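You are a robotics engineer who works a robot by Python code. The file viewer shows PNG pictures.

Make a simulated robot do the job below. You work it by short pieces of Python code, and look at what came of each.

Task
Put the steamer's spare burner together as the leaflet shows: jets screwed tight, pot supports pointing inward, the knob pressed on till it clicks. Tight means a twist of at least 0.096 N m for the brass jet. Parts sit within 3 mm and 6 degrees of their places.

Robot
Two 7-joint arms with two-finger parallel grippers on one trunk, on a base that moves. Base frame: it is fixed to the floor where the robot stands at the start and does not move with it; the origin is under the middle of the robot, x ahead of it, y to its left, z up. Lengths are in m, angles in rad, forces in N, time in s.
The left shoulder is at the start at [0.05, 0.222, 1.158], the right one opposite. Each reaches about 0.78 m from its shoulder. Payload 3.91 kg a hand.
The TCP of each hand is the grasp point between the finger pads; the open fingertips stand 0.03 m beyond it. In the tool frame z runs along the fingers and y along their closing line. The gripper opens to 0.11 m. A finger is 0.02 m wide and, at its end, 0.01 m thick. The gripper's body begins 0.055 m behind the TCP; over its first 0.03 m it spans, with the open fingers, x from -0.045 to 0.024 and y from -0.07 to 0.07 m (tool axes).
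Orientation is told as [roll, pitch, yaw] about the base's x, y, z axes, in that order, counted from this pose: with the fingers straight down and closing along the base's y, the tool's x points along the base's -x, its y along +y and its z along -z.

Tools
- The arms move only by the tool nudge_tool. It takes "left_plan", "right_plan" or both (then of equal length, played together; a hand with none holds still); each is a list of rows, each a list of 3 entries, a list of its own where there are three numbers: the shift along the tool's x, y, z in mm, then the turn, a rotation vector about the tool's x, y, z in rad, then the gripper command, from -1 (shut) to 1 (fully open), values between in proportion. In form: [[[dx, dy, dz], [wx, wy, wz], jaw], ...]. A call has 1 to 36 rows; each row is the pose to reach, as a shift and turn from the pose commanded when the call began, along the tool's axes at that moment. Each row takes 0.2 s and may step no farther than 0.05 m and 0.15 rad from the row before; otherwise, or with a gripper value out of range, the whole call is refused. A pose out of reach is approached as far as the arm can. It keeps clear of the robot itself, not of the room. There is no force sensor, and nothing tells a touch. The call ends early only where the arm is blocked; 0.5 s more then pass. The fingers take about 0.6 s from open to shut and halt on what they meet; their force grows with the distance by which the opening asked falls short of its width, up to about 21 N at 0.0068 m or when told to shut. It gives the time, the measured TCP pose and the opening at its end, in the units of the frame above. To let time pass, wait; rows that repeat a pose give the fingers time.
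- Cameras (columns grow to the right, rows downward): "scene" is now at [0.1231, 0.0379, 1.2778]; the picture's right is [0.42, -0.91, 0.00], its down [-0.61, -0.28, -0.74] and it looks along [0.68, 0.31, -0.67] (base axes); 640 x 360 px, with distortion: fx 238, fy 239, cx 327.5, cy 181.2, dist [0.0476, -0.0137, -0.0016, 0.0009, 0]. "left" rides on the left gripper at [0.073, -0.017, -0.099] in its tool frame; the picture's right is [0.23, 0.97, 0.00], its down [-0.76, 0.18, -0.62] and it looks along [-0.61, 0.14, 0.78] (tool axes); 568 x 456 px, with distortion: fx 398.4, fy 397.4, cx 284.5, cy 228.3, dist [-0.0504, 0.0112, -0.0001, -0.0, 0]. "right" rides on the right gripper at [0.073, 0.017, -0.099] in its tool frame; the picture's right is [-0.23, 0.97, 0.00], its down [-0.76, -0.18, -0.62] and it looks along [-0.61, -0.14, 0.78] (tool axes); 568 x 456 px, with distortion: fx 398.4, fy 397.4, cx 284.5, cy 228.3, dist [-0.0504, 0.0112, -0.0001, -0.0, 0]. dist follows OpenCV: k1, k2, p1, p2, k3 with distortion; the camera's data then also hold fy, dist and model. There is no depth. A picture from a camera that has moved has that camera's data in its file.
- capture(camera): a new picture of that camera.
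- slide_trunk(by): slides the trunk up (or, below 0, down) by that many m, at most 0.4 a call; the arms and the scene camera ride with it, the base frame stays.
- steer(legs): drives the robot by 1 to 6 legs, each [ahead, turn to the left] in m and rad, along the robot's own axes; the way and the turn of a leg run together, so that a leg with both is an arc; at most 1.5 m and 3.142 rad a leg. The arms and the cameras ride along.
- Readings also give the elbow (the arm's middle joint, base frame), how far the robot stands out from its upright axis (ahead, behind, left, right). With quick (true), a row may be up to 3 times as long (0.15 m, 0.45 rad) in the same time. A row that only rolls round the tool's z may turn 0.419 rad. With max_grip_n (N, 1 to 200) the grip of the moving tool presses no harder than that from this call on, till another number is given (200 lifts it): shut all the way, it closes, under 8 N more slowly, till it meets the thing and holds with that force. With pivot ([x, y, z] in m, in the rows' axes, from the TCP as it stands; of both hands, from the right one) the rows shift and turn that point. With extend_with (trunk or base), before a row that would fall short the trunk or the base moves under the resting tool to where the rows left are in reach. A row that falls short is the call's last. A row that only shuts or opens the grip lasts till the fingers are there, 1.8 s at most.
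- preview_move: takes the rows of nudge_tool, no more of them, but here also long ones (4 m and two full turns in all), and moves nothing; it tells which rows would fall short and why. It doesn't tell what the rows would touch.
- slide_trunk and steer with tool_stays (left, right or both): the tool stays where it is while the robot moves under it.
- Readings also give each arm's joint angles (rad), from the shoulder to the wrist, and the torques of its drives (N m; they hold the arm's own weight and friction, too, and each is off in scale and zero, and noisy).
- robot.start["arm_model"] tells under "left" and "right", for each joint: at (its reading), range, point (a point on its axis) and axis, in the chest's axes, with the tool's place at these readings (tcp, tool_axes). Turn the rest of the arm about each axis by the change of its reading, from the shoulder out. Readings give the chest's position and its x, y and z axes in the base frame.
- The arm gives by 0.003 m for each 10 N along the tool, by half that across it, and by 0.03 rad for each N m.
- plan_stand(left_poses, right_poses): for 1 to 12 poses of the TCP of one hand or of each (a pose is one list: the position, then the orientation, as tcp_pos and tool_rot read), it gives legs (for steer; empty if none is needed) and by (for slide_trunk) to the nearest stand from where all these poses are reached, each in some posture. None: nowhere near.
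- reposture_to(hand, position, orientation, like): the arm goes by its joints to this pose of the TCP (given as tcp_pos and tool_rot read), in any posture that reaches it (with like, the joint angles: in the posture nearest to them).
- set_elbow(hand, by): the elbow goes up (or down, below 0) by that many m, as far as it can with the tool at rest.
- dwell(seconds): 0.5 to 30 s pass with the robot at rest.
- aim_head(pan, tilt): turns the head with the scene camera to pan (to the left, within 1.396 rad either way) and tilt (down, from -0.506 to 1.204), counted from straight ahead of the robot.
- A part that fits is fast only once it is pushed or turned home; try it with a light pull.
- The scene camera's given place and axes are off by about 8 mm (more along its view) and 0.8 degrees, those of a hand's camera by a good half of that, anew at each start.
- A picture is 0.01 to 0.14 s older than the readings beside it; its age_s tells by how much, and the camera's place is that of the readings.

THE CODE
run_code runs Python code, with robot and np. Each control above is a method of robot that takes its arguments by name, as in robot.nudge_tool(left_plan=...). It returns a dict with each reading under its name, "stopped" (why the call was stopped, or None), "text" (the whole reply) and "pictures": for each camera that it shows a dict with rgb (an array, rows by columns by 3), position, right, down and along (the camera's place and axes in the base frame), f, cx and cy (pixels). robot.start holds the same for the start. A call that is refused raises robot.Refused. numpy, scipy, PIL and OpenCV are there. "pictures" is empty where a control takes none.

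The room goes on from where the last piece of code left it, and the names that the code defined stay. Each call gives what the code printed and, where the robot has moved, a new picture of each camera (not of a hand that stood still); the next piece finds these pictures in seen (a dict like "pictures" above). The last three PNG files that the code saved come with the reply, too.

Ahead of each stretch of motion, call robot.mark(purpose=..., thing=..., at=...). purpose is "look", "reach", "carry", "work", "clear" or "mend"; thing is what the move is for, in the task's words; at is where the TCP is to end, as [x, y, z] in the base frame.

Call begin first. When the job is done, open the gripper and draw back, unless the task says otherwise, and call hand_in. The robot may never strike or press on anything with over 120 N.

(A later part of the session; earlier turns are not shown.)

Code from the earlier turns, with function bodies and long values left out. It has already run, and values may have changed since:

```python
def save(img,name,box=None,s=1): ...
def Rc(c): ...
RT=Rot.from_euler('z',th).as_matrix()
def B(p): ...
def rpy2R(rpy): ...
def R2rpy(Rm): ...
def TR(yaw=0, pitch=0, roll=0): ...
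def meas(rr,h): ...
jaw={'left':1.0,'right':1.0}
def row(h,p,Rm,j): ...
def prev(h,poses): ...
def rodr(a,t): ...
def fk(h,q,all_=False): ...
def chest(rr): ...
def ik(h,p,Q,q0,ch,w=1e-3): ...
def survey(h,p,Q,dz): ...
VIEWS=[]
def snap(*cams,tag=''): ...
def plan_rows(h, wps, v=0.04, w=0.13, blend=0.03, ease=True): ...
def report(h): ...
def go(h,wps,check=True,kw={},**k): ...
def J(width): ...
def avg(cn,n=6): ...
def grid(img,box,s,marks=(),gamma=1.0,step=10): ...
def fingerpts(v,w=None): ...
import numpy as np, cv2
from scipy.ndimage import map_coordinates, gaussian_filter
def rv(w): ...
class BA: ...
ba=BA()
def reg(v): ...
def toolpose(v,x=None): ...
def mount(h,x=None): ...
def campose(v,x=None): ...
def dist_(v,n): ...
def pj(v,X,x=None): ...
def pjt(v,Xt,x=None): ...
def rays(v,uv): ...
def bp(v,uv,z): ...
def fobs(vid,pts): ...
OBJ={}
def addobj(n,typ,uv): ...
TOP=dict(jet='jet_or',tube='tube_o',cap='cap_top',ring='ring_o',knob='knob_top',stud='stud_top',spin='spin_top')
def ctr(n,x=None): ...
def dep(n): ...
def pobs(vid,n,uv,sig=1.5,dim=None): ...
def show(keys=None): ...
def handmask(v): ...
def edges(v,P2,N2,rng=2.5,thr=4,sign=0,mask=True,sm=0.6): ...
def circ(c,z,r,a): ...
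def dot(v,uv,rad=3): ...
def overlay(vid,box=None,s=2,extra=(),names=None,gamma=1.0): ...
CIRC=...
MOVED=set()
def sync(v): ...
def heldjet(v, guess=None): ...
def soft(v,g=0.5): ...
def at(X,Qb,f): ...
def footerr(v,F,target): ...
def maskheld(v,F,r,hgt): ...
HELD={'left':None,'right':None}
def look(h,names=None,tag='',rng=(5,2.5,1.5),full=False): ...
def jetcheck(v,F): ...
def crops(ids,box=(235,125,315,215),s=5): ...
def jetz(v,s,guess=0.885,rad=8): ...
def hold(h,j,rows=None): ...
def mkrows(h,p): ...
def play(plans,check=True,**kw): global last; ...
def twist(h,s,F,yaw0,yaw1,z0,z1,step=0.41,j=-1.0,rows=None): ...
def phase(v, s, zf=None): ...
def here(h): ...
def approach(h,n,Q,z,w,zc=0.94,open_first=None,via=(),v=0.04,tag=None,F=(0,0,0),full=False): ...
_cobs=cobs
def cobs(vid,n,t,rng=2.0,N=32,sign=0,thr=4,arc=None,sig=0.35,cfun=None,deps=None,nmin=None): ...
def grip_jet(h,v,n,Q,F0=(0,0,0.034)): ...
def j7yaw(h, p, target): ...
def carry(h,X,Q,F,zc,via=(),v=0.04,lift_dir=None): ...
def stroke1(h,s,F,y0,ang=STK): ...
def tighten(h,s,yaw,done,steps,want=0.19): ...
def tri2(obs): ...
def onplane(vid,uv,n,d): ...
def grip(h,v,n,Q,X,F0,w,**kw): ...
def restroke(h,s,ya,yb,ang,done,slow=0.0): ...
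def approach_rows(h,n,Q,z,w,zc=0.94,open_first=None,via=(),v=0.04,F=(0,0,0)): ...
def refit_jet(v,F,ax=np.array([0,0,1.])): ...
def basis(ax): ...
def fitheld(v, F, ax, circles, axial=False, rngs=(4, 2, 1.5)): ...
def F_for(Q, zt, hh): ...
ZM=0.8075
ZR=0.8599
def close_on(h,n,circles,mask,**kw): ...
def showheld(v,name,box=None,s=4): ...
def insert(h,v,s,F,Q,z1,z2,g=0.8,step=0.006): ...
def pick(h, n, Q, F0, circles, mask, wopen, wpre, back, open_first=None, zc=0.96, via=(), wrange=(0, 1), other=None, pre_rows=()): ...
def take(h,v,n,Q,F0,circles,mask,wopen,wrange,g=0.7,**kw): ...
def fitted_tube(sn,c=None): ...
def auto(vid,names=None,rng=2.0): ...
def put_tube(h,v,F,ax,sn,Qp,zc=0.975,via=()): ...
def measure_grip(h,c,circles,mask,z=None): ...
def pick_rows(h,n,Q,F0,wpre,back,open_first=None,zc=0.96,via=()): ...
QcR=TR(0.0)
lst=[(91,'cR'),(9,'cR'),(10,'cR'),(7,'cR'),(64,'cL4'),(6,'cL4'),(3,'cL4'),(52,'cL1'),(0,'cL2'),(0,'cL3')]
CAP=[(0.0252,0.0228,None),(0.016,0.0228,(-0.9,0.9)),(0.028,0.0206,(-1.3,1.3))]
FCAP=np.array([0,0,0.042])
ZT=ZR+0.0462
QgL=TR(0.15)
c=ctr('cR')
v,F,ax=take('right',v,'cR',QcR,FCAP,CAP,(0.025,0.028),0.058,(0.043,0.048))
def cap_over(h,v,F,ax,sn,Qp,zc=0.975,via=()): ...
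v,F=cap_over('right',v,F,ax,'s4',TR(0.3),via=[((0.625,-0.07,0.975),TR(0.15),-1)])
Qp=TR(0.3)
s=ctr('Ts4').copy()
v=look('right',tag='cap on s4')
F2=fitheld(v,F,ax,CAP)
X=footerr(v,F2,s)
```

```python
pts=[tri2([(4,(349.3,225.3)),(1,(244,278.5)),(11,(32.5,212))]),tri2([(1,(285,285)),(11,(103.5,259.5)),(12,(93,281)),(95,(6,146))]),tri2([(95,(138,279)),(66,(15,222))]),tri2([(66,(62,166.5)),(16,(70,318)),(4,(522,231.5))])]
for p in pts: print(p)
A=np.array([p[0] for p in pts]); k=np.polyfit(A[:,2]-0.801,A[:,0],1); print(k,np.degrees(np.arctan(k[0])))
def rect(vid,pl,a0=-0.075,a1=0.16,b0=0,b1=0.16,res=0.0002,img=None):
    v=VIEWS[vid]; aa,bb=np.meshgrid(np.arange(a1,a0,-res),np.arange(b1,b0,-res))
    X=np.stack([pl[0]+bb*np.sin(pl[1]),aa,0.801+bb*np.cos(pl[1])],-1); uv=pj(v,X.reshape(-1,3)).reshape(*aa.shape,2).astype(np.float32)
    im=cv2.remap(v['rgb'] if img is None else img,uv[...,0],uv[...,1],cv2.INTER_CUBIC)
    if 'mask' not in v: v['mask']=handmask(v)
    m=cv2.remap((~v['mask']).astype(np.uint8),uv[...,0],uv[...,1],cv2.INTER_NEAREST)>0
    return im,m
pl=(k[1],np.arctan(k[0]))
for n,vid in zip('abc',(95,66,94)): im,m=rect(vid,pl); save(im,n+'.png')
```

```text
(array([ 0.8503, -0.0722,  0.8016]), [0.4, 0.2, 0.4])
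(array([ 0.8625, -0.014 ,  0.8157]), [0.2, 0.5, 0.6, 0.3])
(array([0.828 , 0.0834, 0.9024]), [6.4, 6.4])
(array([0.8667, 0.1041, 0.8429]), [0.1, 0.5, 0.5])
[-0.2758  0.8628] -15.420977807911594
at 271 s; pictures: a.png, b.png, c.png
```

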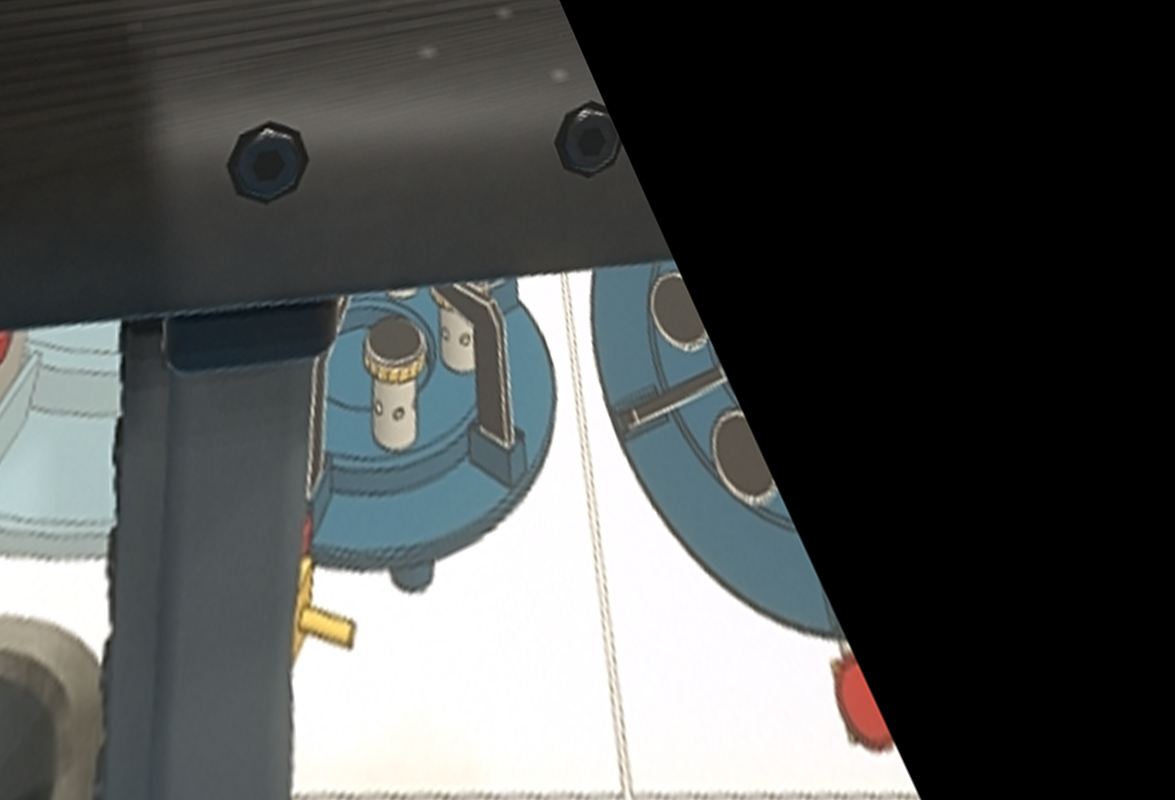

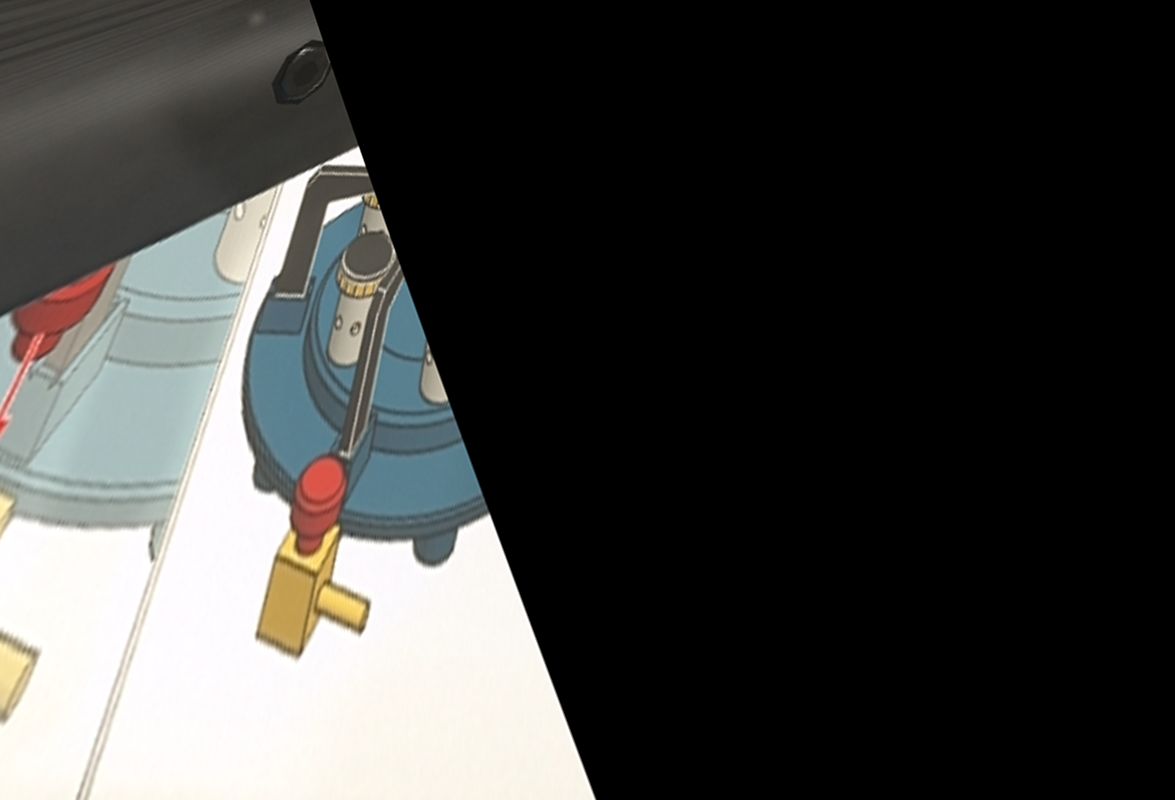

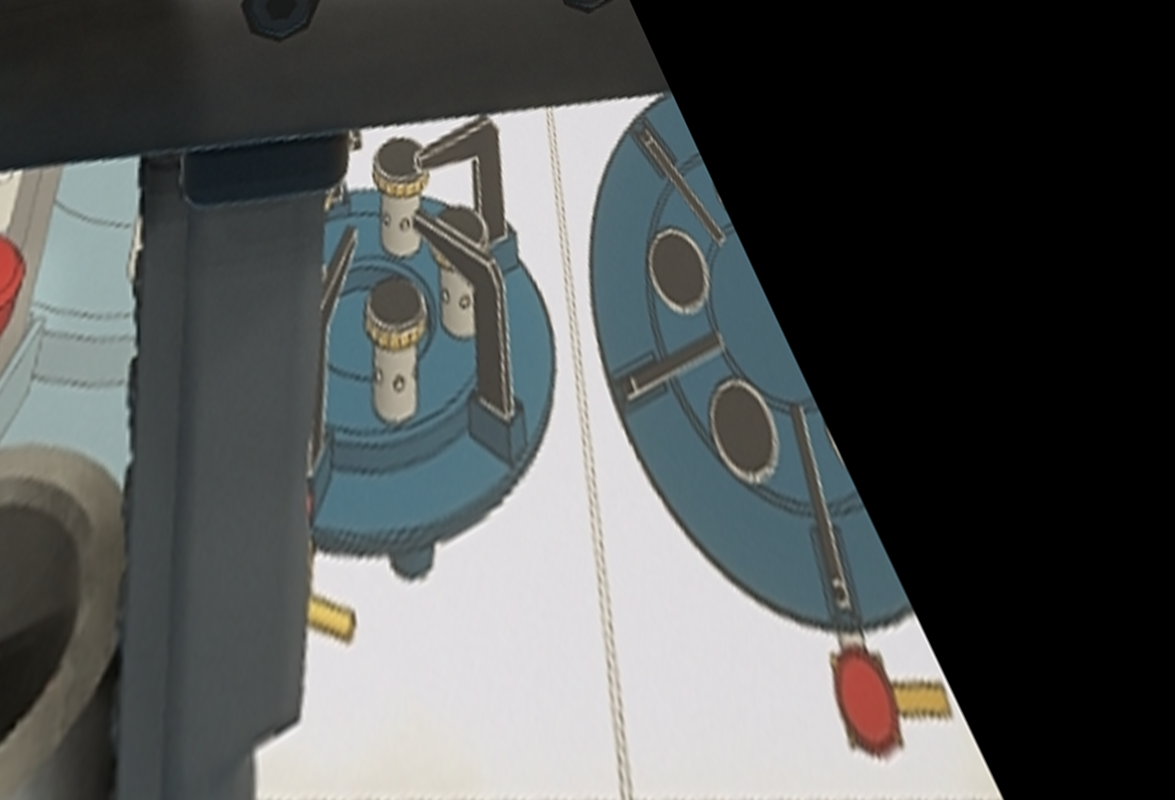

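```python
from scipy.optimize import minimize
ids=[94,95,66,67,11,16,4]
def cost(pl):
    ims=[rect(i,pl,b0=0.012,b1=0.13,res=0.001,img=gaussian_filter(VIEWS[i]['rgb'].astype(np.float32),(1,1,0))) for i in ids]; c=0;n=0
    for i in range(len(ids)):
        for j in range(i):
            m=ims[i][1]&ims[j][1]
            if m.sum()>1500: c+=(1-np.corrcoef(ims[i][0][...,0][m],ims[j][0][...,0][m])[0,1])*m.sum(); n+=m.sum()
    return c/n
best=min(((cost((u0,l)),u0,l) for u0 in(.847,.851) for l in np.arange(.3,.7,.05))); print(best)
so=minimize(lambda x:cost((x[0]/100,x[1])),[best[1]*100,best[2]],method='Nelder-Mead',options=dict(xatol=1e-3,fatol=1e-4,initial_simplex=[[best[1]*100,best[2]],[best[1]*100+.2,best[2]],[best[1]*100,best[2]+.03]])); pl=(so.x[0]/100,so.x[1]); print(pl,so.fun)
kw=dict(a0=0.02,a1=0.135,b0=0.02,b1=0.135,res=0.0001)
for n,vid in zip('abc',(95,66,94)): im,m=rect(vid,pl,**kw); save(im,n+'.png')
```

```text
(np.float64(0.011010572241881997), 0.851, np.float64(0.44999999999999996))
(np.float64(0.8502117004394532), np.float64(0.4529290008544922)) 0.010482078786213435
at 271 s; pictures: a.png, b.png, c.png
```

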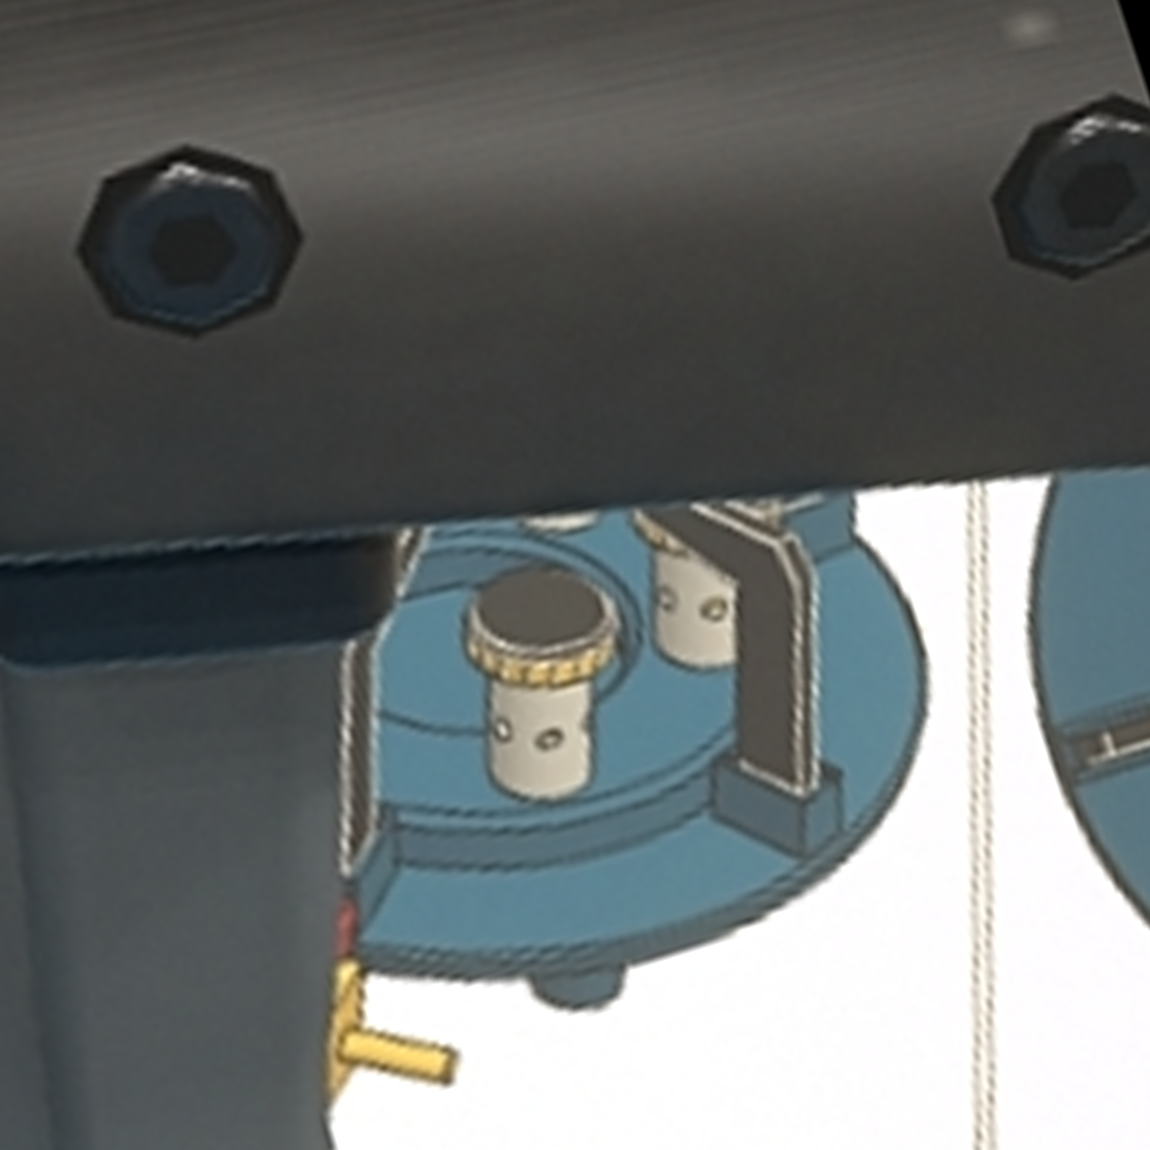

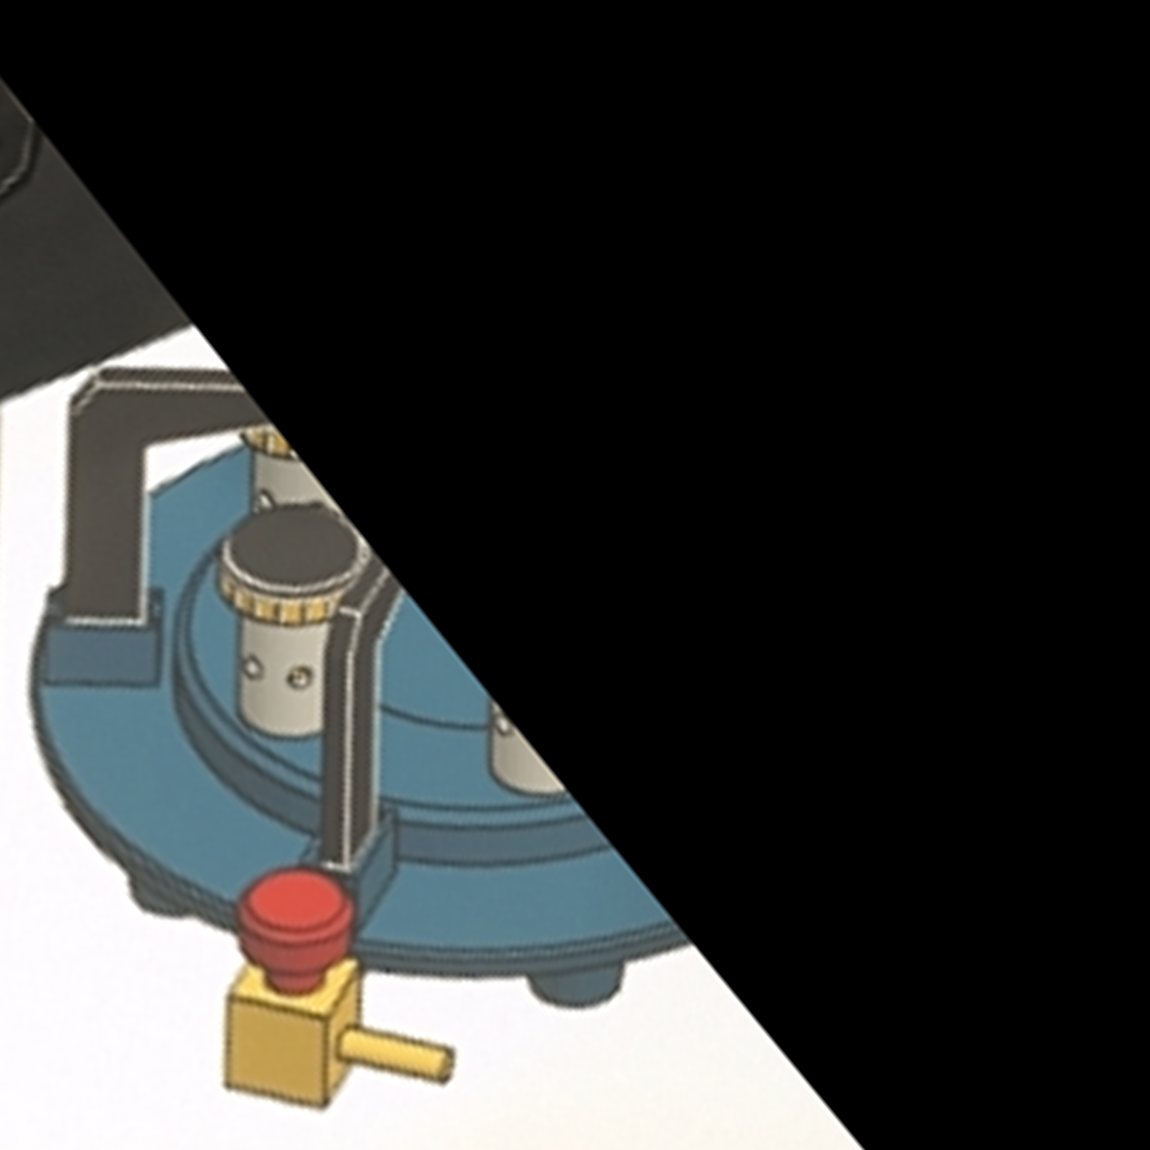

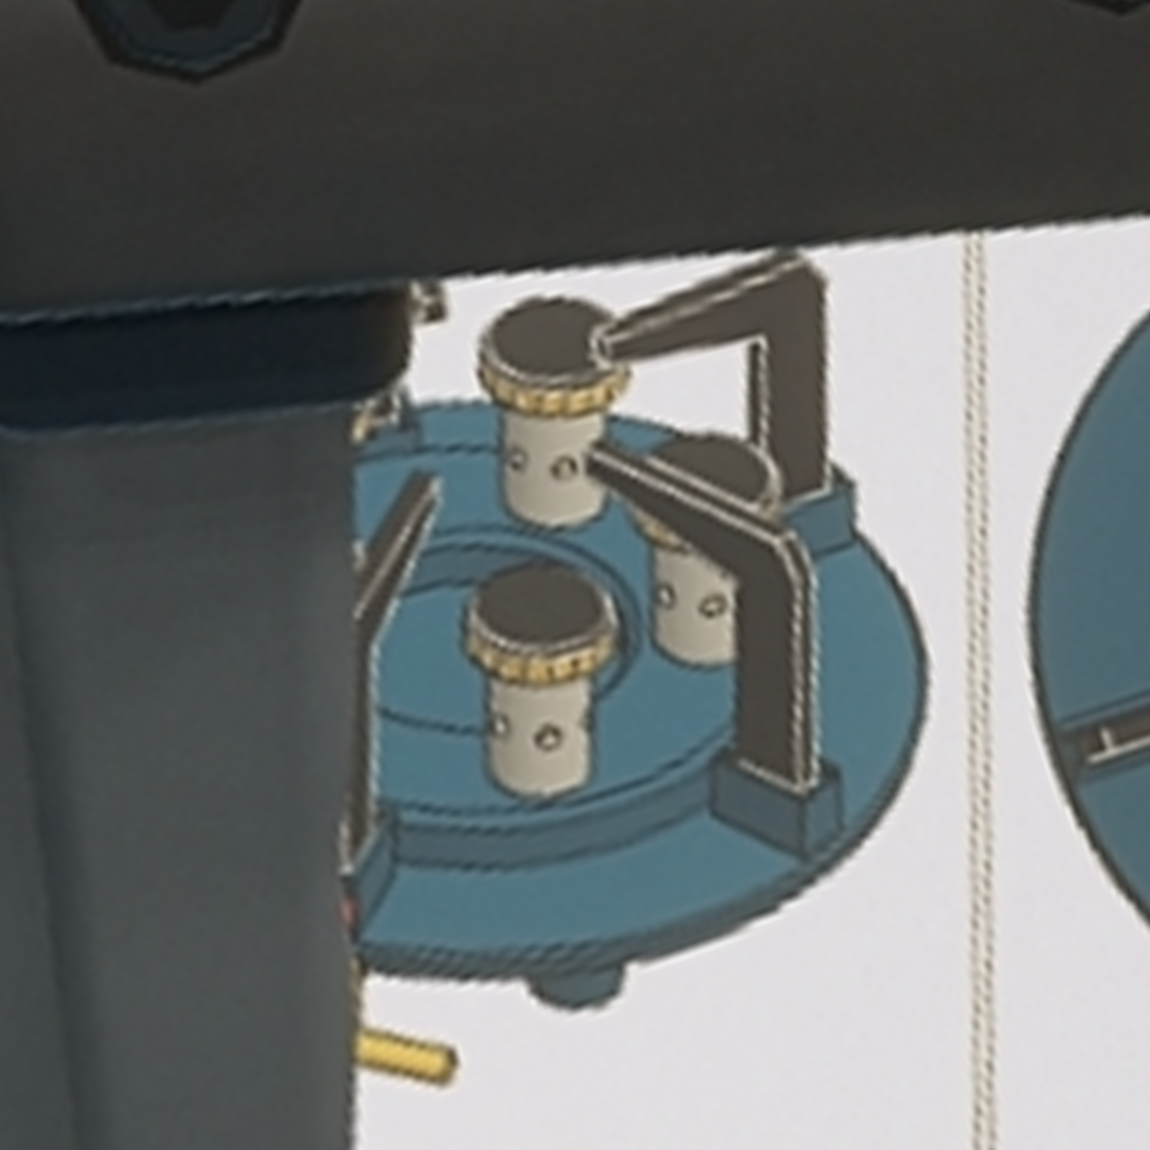

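```python
def polar(X,ang):
    a=ang+ba.x['body'][2]; d=np.atleast_2d(X)[:,:2]-ba.x['body'][:2]; return np.c_[d@[np.cos(a),np.sin(a)],d@[-np.sin(a),np.cos(a)]]
for z in(.858,.861,.864):
    print(z,polar(bp(VIEWS[43],[(41.5,61),(73,33),(113,135),(137,117)],z),np.radians(252)).ravel(),polar(bp(VIEWS[7],[(453.5,73.5),(465.5,36),(517,81),(532,43)],z),np.radians(252)).ravel())
save(grid(VIEWS[43]['rgb'],(30,10,170,145),8,gamma=.8),'a.png')
save(grid(VIEWS[24]['rgb'] if False else VIEWS[25]['rgb'],(15,20,175,130),8,gamma=.8),'b.png')
save(grid(VIEWS[103]['rgb'],(0,125,120,275),7,gamma=.6),'c.png')
```

```text
0.858 [ 0.1344  0.0117  0.1341 -0.0063  0.0979  0.0121  0.0979 -0.0023] [ 0.1312  0.0104  0.1313 -0.0085  0.095   0.0111  0.0956 -0.0086]
0.861 [ 0.1341  0.0098  0.1338 -0.0079  0.0983  0.0102  0.0983 -0.0039] [ 0.1326  0.0096  0.1327 -0.0091  0.0969  0.0102  0.0974 -0.0092]
0.864 [ 0.1338  0.0079  0.1335 -0.0095  0.0987  0.0083  0.0987 -0.0056] [ 0.1339  0.0088  0.134  -0.0097  0.0987  0.0094  0.0992 -0.0098]
at 271 s; pictures: a.png, b.png, c.png
```

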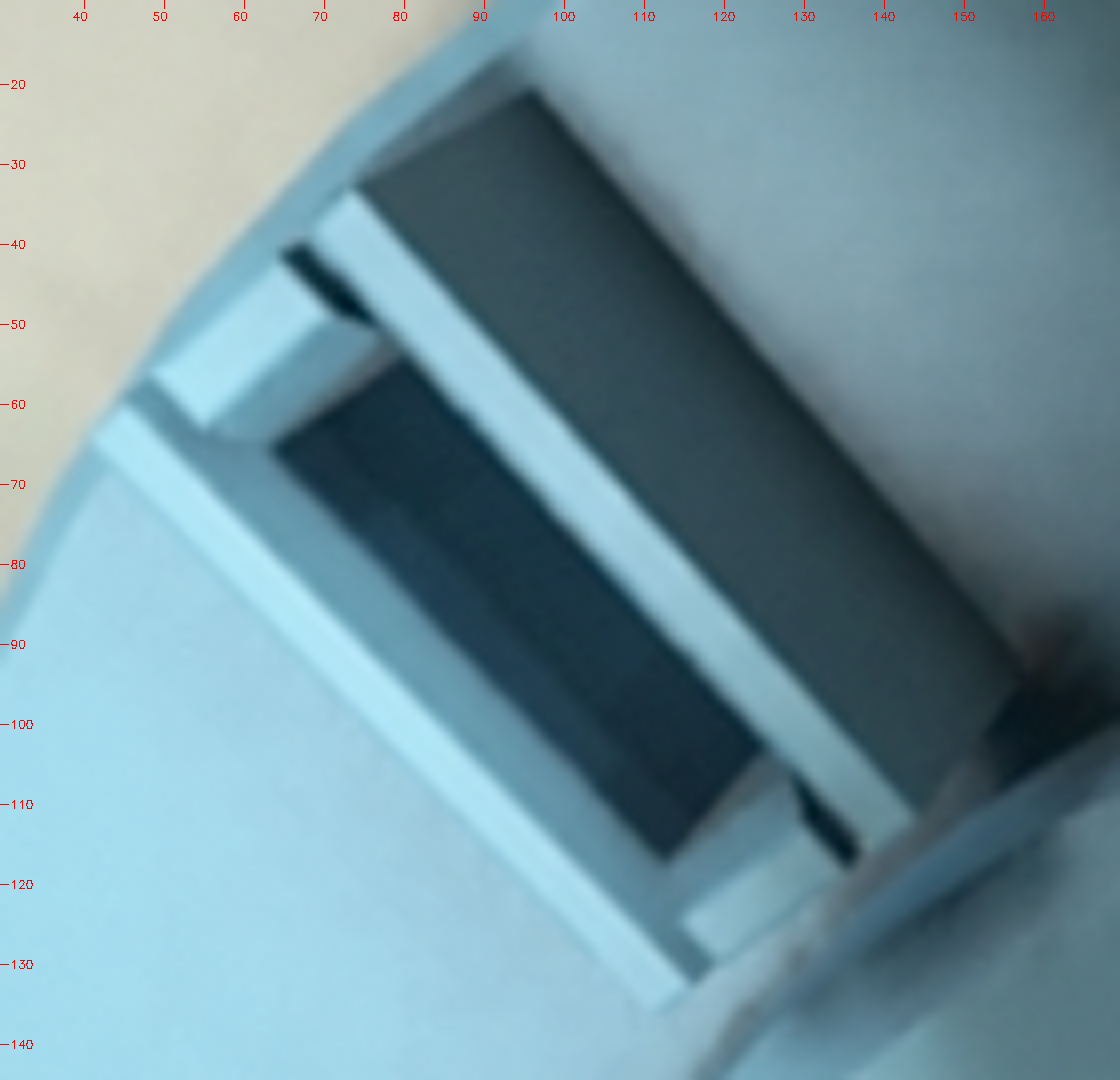

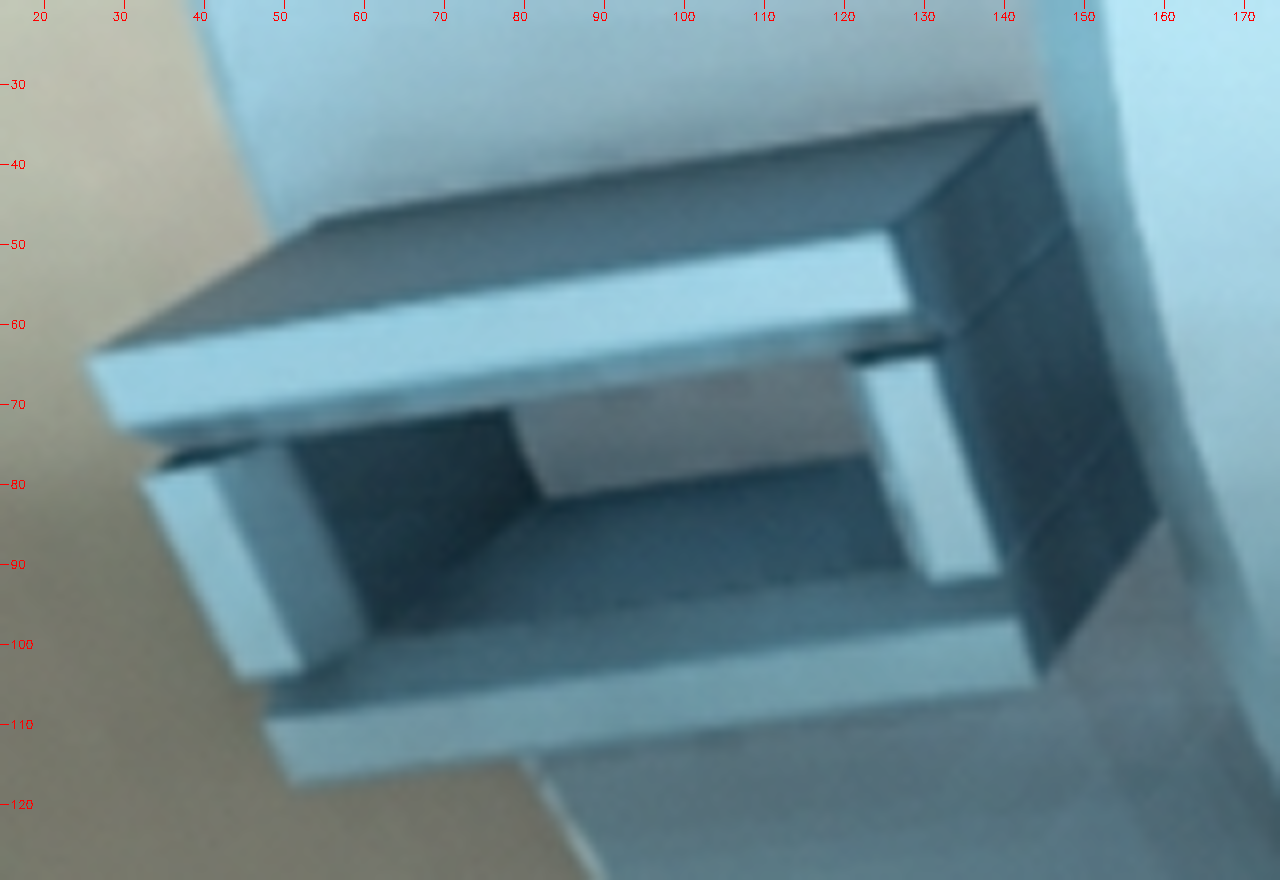

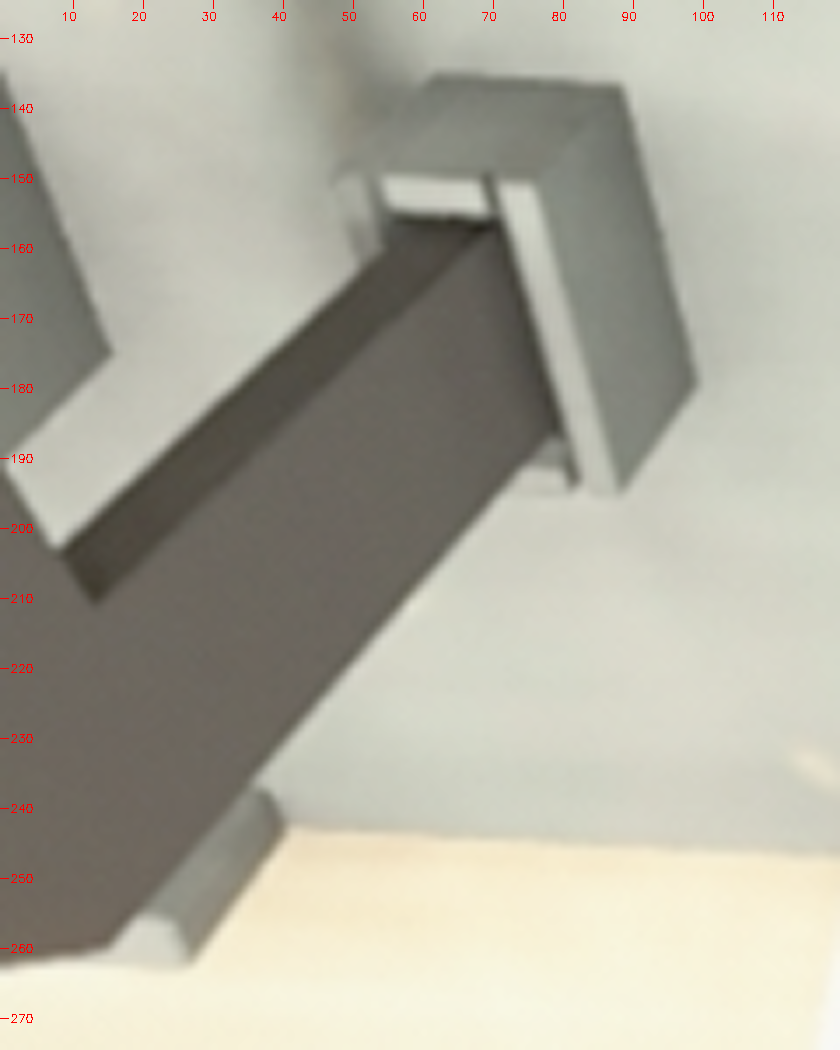

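```python
def lobs(vid,key,segfun,deps,sel,rng=2.0,sig=0.4,thr=4,minz=None):
    # segfun(x) -> array (n,2,3); sel: which segments can be seen
    v=reg(VIEWS[vid]); key=('l',vid)+key; ba.blocks.pop(key,None); S=segfun(ba.x); o,Rr=campose(v); I=[];T=[]
    for i in sel:
        if min(((S[i]-o)@Rr[:,2])/np.linalg.norm(S[i]-o,axis=1))<0.6: continue
        P=pj(v,S[i]); L=np.linalg.norm(P[1]-P[0])
        if L<7: continue
        n=int(np.clip(L/5,2,8)); ts=np.linspace(max(3/L,.1),1-max(3/L,.1),n); I+=[i]*n; T+=list(ts)
    if len(I)<4: return 0
    I=np.array(I);T=np.array(T); X=lambda S,T:S[I,0]+(S[I,1]-S[I,0])*T[:,None]
    P2=pj(v,X(S,T)); T2=pj(v,X(S,T+1e-3))-P2; N2=np.c_[T2[:,1],-T2[:,0]]; N2/=np.linalg.norm(N2,axis=1)[:,None]
    E,i=edges(v,P2,N2,rng,thr,0)
    if len(i)<6: return 0
    I=I[i];T=T[i];N2=N2[i]; s=sig*np.sqrt(max(len(i),8)/8)
    ba.add(key,deps+[v['k'],'m_'+v['cam']],lambda x:np.sum((pj(v,X(segfun(x),T))-E)*N2,1)/s,0.5/s); return len(i)
ba.par('sock',[0.1163,0.0176,0.0092,0.8632,0.8415,0.0060],np.array([.003]*6))   # radius, half length, half width, top, bottom, inner half width at the top
def boxsegs(c,ang,d,zt,zb):
    e=np.array([np.cos(ang),np.sin(ang),0]); f=np.array([-e[1],e[0],0]); P=lambda a,b,z:np.r_[c,0]+a*e+b*f+[0,0,z]; L,W,Wi=d[1],d[2],d[5]; S=[];Nn=[]
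    for sg in(1,-1):
        S+=[[P(-L,sg*W,zt),P(L,sg*W,zt)],[P(-L,sg*Wi,zt),P(L,sg*Wi,zt)],[P(sg*L,-.0042,zt),P(sg*L,.0042,zt)],[P(-L,sg*W,zb),P(L,sg*W,zb)],[P(sg*L,-W,zb),P(sg*L,W,zb)]]; Nn+=[None,None,None,[sg*f],[sg*e]]
        for s2 in(1,-1): S.append([P(sg*L,s2*W,zb),P(sg*L,s2*W,zt)]); Nn.append([sg*e,s2*f])
    return np.array(S),Nn
def sockc(k,x=None):
    x=x or ba.x; a=x['body'][2]+np.pi/5+k*2*np.pi/5; return x['body'][:2]+x['sock'][0]*np.array([np.cos(a),np.sin(a)]),a
def vis(S,Nn,o): return [i for i,n in enumerate(Nn) if n is None or any((o-S[i].mean(0))@m>0.003 for m in n)]
def sockobs(vid,k,rng=2.0):
    fn=lambda x:boxsegs(*sockc(k,x),x['sock'],x['sock'][3],x['sock'][4]); S,Nn=fn(ba.x)
    return lobs(vid,('sock',k),lambda x:fn(x)[0],['body','sock'],vis(S,Nn,campose(VIEWS[vid])[0]),rng)
vids=[1,4,7,0,14,16,17,19,22,25,26,27,43,44,48,50,59,61,71,72,77,86,99]
for g in(2.5,1.5):
    for vid in vids:
        for k in range(5): sockobs(vid,k,g)
    ba.solve(free=['sock'])
show(['sock'])
# pot supports: frame at the foot of the post, a along the arm
ba.par('prof',[0.012,0.112,0.0700,0.008,0.025,0.0095,0.012,0.0036],np.array([.003]*8))  # half post, height, arm, tip, root, chamfer a, chamfer z, half thickness
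ba.par('hold',[0.760,-0.083,-0.063,0.0],np.array([.005,.005,.002,.01]))
for i in range(5): ba.par('P%d'%i,[0.7602,-0.083-0.063*i,np.pi,0.04,0.0],np.array([.002,.002,.03,.03,.03]))   # u, v, heading of the arm, lean toward the arm, lean sideways
def profile(d,zmin=0.0): return np.array([(-d[0],zmin),(d[0],zmin),(d[0],d[1]-d[4]),(d[2],d[1]-d[3]),(d[2],d[1]),(-d[0]+d[5],d[1]),(-d[0],d[1]-d[6])])
def supR(p): return rv(np.array([0,0,p[2]]))@rv(np.array([0,p[3],0]))@rv(np.array([p[4],0,0]))
def supsegs(O,Rs,d,zmin):
    V=profile(d,zmin); n=len(V); P=lambda i,sg:O+Rs@np.array([V[i%n,0],sg*d[7],V[i%n,1]])
    nr=[Rs@np.array([V[(i+1)%n,1]-V[i,1],0,-(V[(i+1)%n,0]-V[i,0])]) for i in range(n)]; nr=[a/np.linalg.norm(a) for a in nr]; S=[];Nn=[]
    for i in range(n):
        if i>0 or zmin==0:
            for sg in(1,-1): S.append([P(i,sg),P(i+1,sg)]); Nn.append([nr[i],sg*Rs[:,1]])
        if i>1 or zmin==0: S.append([P(i,1),P(i,-1)]); Nn.append([nr[i],nr[i-1]])
    return np.array(S),Nn
def supobs(vid,i,rng=2.0):
    fn=lambda x:supsegs(np.r_[x['P%d'%i][:2],ZM+0.0005],supR(x['P%d'%i]),x['prof'],0.03); S,Nn=fn(ba.x)
    return lobs(vid,('sup',i),lambda x:fn(x)[0],['P%d'%i,'prof'],vis(S,Nn,campose(VIEWS[vid])[0]),rng,thr=3)
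svids=[1,4,7,25,85,86,103,104,17,20]
for g in(3,2,1.5):
    for vid in svids:
        for i in range(5): supobs(vid,i,g)
    ba.solve(free=['prof']+['P%d'%i for i in range(5)])
show(['prof']+['P%d'%i for i in range(5)])
def segmarks(v,S,sel=None,col=(0,255,0),n=7):
    out=[]; o,Rr=campose(v)
    for i in (range(len(S)) if sel is None else sel):
        if min(((S[i]-o)@Rr[:,2])/np.linalg.norm(S[i]-o,axis=1))<0.6: continue
        out+=[(p[0],p[1],col) for p in pj(v,S[i,0]+(S[i,1]-S[i,0])*np.linspace(0,1,n)[:,None])]
    return out
def supmarks(v,idx=range(5)):
    out=[]
    for i in idx:
        S,Nn=supsegs(np.r_[ba.x['P%d'%i][:2],ZM+0.0005],supR(ba.x['P%d'%i]),ba.x['prof'],0.03); out+=segmarks(v,S,vis(S,Nn,campose(v)[0]))
    return out
def sockmarks(v,idx=range(5)):
    out=[]
    for k in idx:
        S,Nn=boxsegs(*sockc(k),ba.x['sock'],ba.x['sock'][3],ba.x['sock'][4]); out+=segmarks(v,S,vis(S,Nn,campose(v)[0]),(255,0,255),5)
    return out
save(grid(VIEWS[4]['rgb'],(0,130,360,300),3.8,supmarks(VIEWS[4]),.7),'a.png')
save(grid(VIEWS[25]['rgb'],(15,20,175,130),8,sockmarks(VIEWS[25]),.8),'b.png')
save(np.hstack([grid(VIEWS[103]['rgb'],(0,125,120,275),5,supmarks(VIEWS[103]),.6),grid(VIEWS[86]['rgb'],(0,200,150,350),5,supmarks(VIEWS[86]),.6)]),'c.png')
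```

```text
sock [0.1161 0.0175 0.0094 0.864  0.842  0.0065] +- [0.     0.     0.     0.     0.0001 0.    ]
prof [0.0115 0.1124 0.0684 0.0092 0.0237 0.0065 0.0116 0.0038] +- [0.0001 0.0004 0.0004 0.0003 0.0004 0.0005 0.001  0.    ]
P0 [ 0.76   -0.0827  3.1481  0.0526 -0.0035] +- [0.0004 0.0004 0.005  0.005  0.0049]
P1 [ 0.7613 -0.1464  3.1495  0.0579  0.0035] +- [0.0009 0.0005 0.005  0.0071 0.0056]
P2 [ 0.7602 -0.209   3.1416  0.04    0.    ] +- [0.002 0.002 0.03  0.03  0.03 ]
P3 [ 0.7597 -0.2725  3.1423  0.0466  0.0021] +- [0.0011 0.0014 0.0136 0.0077 0.0142]
P4 [ 0.7608 -0.3347  3.1571  0.052   0.0007] +- [0.001  0.0014 0.0121 0.0089 0.0131]
at 271 s; pictures: a.png, b.png, c.png
```

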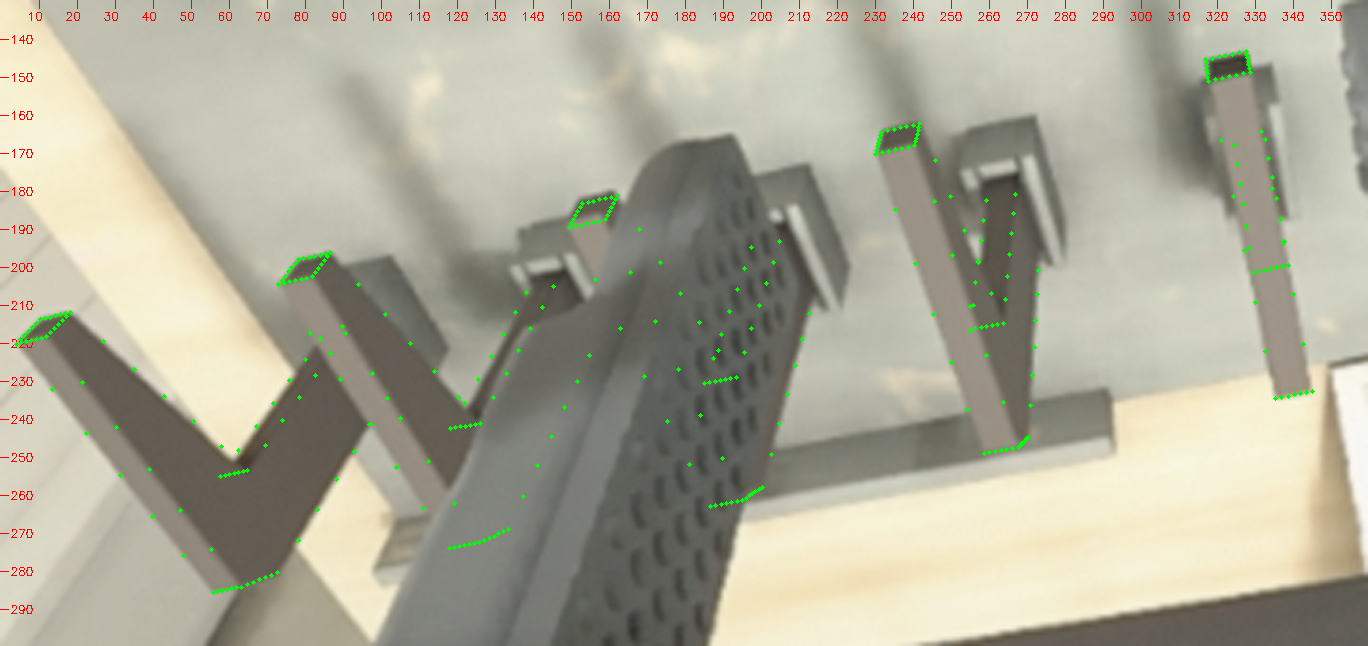

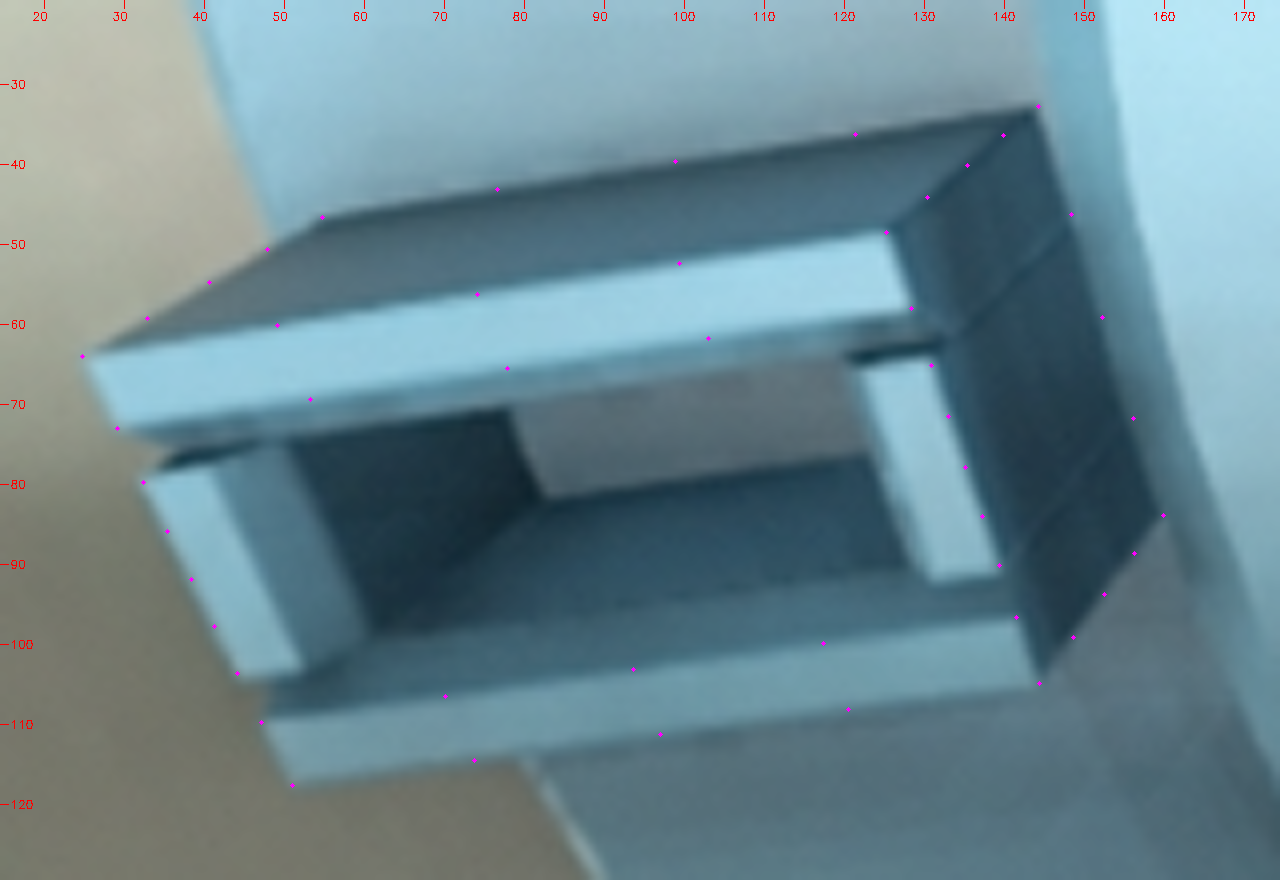

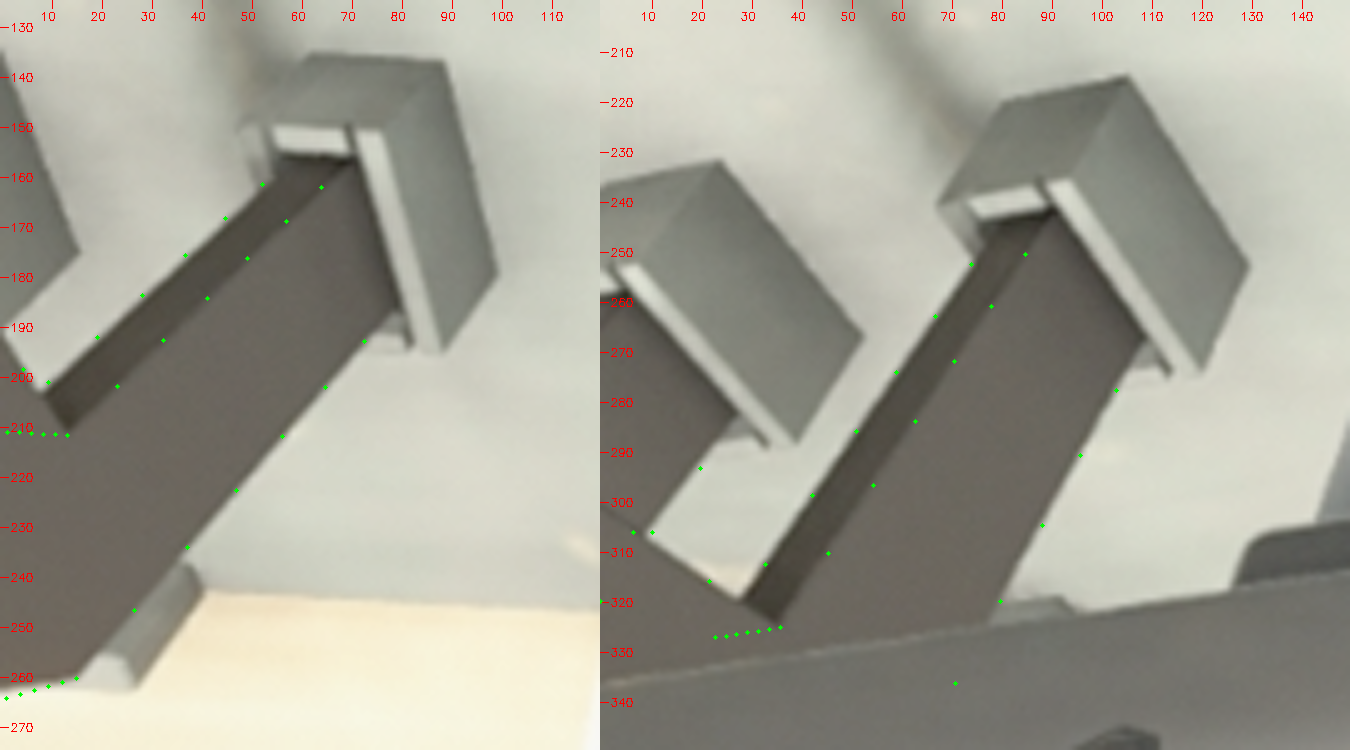

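```python
ZC=ZT-0.0131
ba.par('fc_top',[ZC+0.0252,0.0228],np.array([.001,.0002])); ba.par('fc_low',[ZC+0.016,0.0228],np.array([.001,.0002])); TOP['fcap']='fc_top'; CIRC['fcap']=['fc_top']
def fitted_cap(sn,c): n='C'+sn; OBJ[n]='fcap'; ba.par(n,c,0.0005)
_auto3=auto; SOCKFREE=set(range(5)); RACK=set(range(5))
def auto(vid,names=None,rng=2.0):
    _auto3(vid,names,rng); v=VIEWS[vid]
    if v['cam']=='scene' or names is not None: return
    for n,typ in OBJ.items():
        if typ=='fcap': _cobs(vid,n,'fc_top',rng,N=48,nmin=10,sig=.5)
    for k in range(5): sockobs(vid,k,min(rng,3))
    for i in RACK: supobs(vid,i,min(rng,3))
fitted_cap('s4',X[:2])
def sup_grasp(i,yaw,rel):
    # tool axes and place for gripping support i; rel is the tool's pitch once the post stands upright
    p=ba.x['P%d'%i]; Rs=supR(p); O=np.r_[p[:2],ZM+0.0005]; H=ba.x['prof'][1]
    Q=TR(yaw+p[2]-np.pi,rel+(p[3] if abs(yaw)<1 else -p[3]))
    return at(O+Rs@np.array([0.009,0,H-0.012]),Q,(0,0,0.018)),Q
g,QsR=sup_grasp(0,-np.pi,-0.25); zt_=RT.T@QsR[:,2]; print(g)
robot.mark(purpose="clear",thing="burner cap",at=list(B(g-zt_*0.05)))
HELD['right']=None; p0=here('right'); jaw['right']=J(0.058); rows=hold('right',jaw['right'])
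rows+=plan_rows('right',[((p0[0],p0[1],0.975),TR(0.3),J(.058)),((0.69,-0.04,0.99),TR(-1.4),J(.04)),(g-zt_*0.05,QsR,J(.03))],v=.035,blend=.02)
play({'right':rows})
vR=look('right',tag='pre P0',full=True); show(['P0','P1','prof'])
save(grid(vR['rgb'],(0,0,568,340),2.4,supmarks(vR)+sockmarks(vR),.7),'a.png')
c=ctr('cL4'); robot.mark(purpose="reach",thing="burner cap",at=list(B((c[0],c[1],ZM+0.042))))
v=look('left',tag='pre cL4 again')
v,F,ax=take('left',v,'cL4',QgL,FCAP,CAP,(0.025,0.028),0.056,(0.043,0.048)); showheld(v,'b.png')
```

```text
[ 0.7404 -0.0831  0.925 ]
right t 277.4 tcp [ 0.7258 -0.0834  0.9734] err mm [ 0.4 -0.2  0.7] rot err [-0.002 -0.002 -0.002] w 0.0305 
   q [1.676, 0.702, -1.449, 1.618, -1.726, 1.571, 0.908] tq [15.18, -0.37, 5.2, -0.56, -0.12, -0.26, -0.02] chest z 1.0712 stopped None
view 105 pose [ 0.7255 -0.0838  0.9726] d [-0.6 -0.7 -0.3 -0.4  0.   0.5] vs cmd [ 0.  -0.6 -0.1] [-0.0015 -0.0025 -0.0021] n 8
P0 [ 0.7604 -0.0829  3.146   0.0565 -0.0018] +- [0.0004 0.0003 0.0027 0.0037 0.0035]
P1 [ 0.7609 -0.1461  3.1473  0.0575  0.0015] +- [0.0004 0.0003 0.0031 0.0041 0.0037]
prof [0.0116 0.1128 0.0684 0.0092 0.0238 0.0073 0.0124 0.0038] +- [0.0001 0.0004 0.0003 0.0002 0.0004 0.0005 0.0009 0.    ]
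view 106 pose [0.8045 0.4385 0.8779] d [ 0.6  1.2 -0.1 -0.3 -0.3 -0. ] vs cmd [ 1.9 -1.1  0.4] [-0.0022  0.0005  0.0027] n 5
left t 279.3 tcp [0.803  0.4413 0.8497] err mm [0.1 1.7 0.2] rot err [-0.004  0.001 -0.007] w 0.0452 
   q [1.491, 0.471, -1.489, 0.543, -1.644, 1.534, -2.934] tq [16.86, 0.36, 3.68, 0.44, -0.07, -0.02, 0.05] chest z 1.0712 stopped None
view 107 pose [0.8033 0.4407 0.8493] d [ 0.4 -0.7 -0.2 -0.2  0.  -1.1] vs cmd [ 0.4  1.  -0.2] [-0.0038  0.0015 -0.0069] n 6
held [ 0.0011 -0.0002  0.0418] n [19, 24, 17] med 0.18
at 279 s; pictures: scene, right, left, a.png, b.png
```

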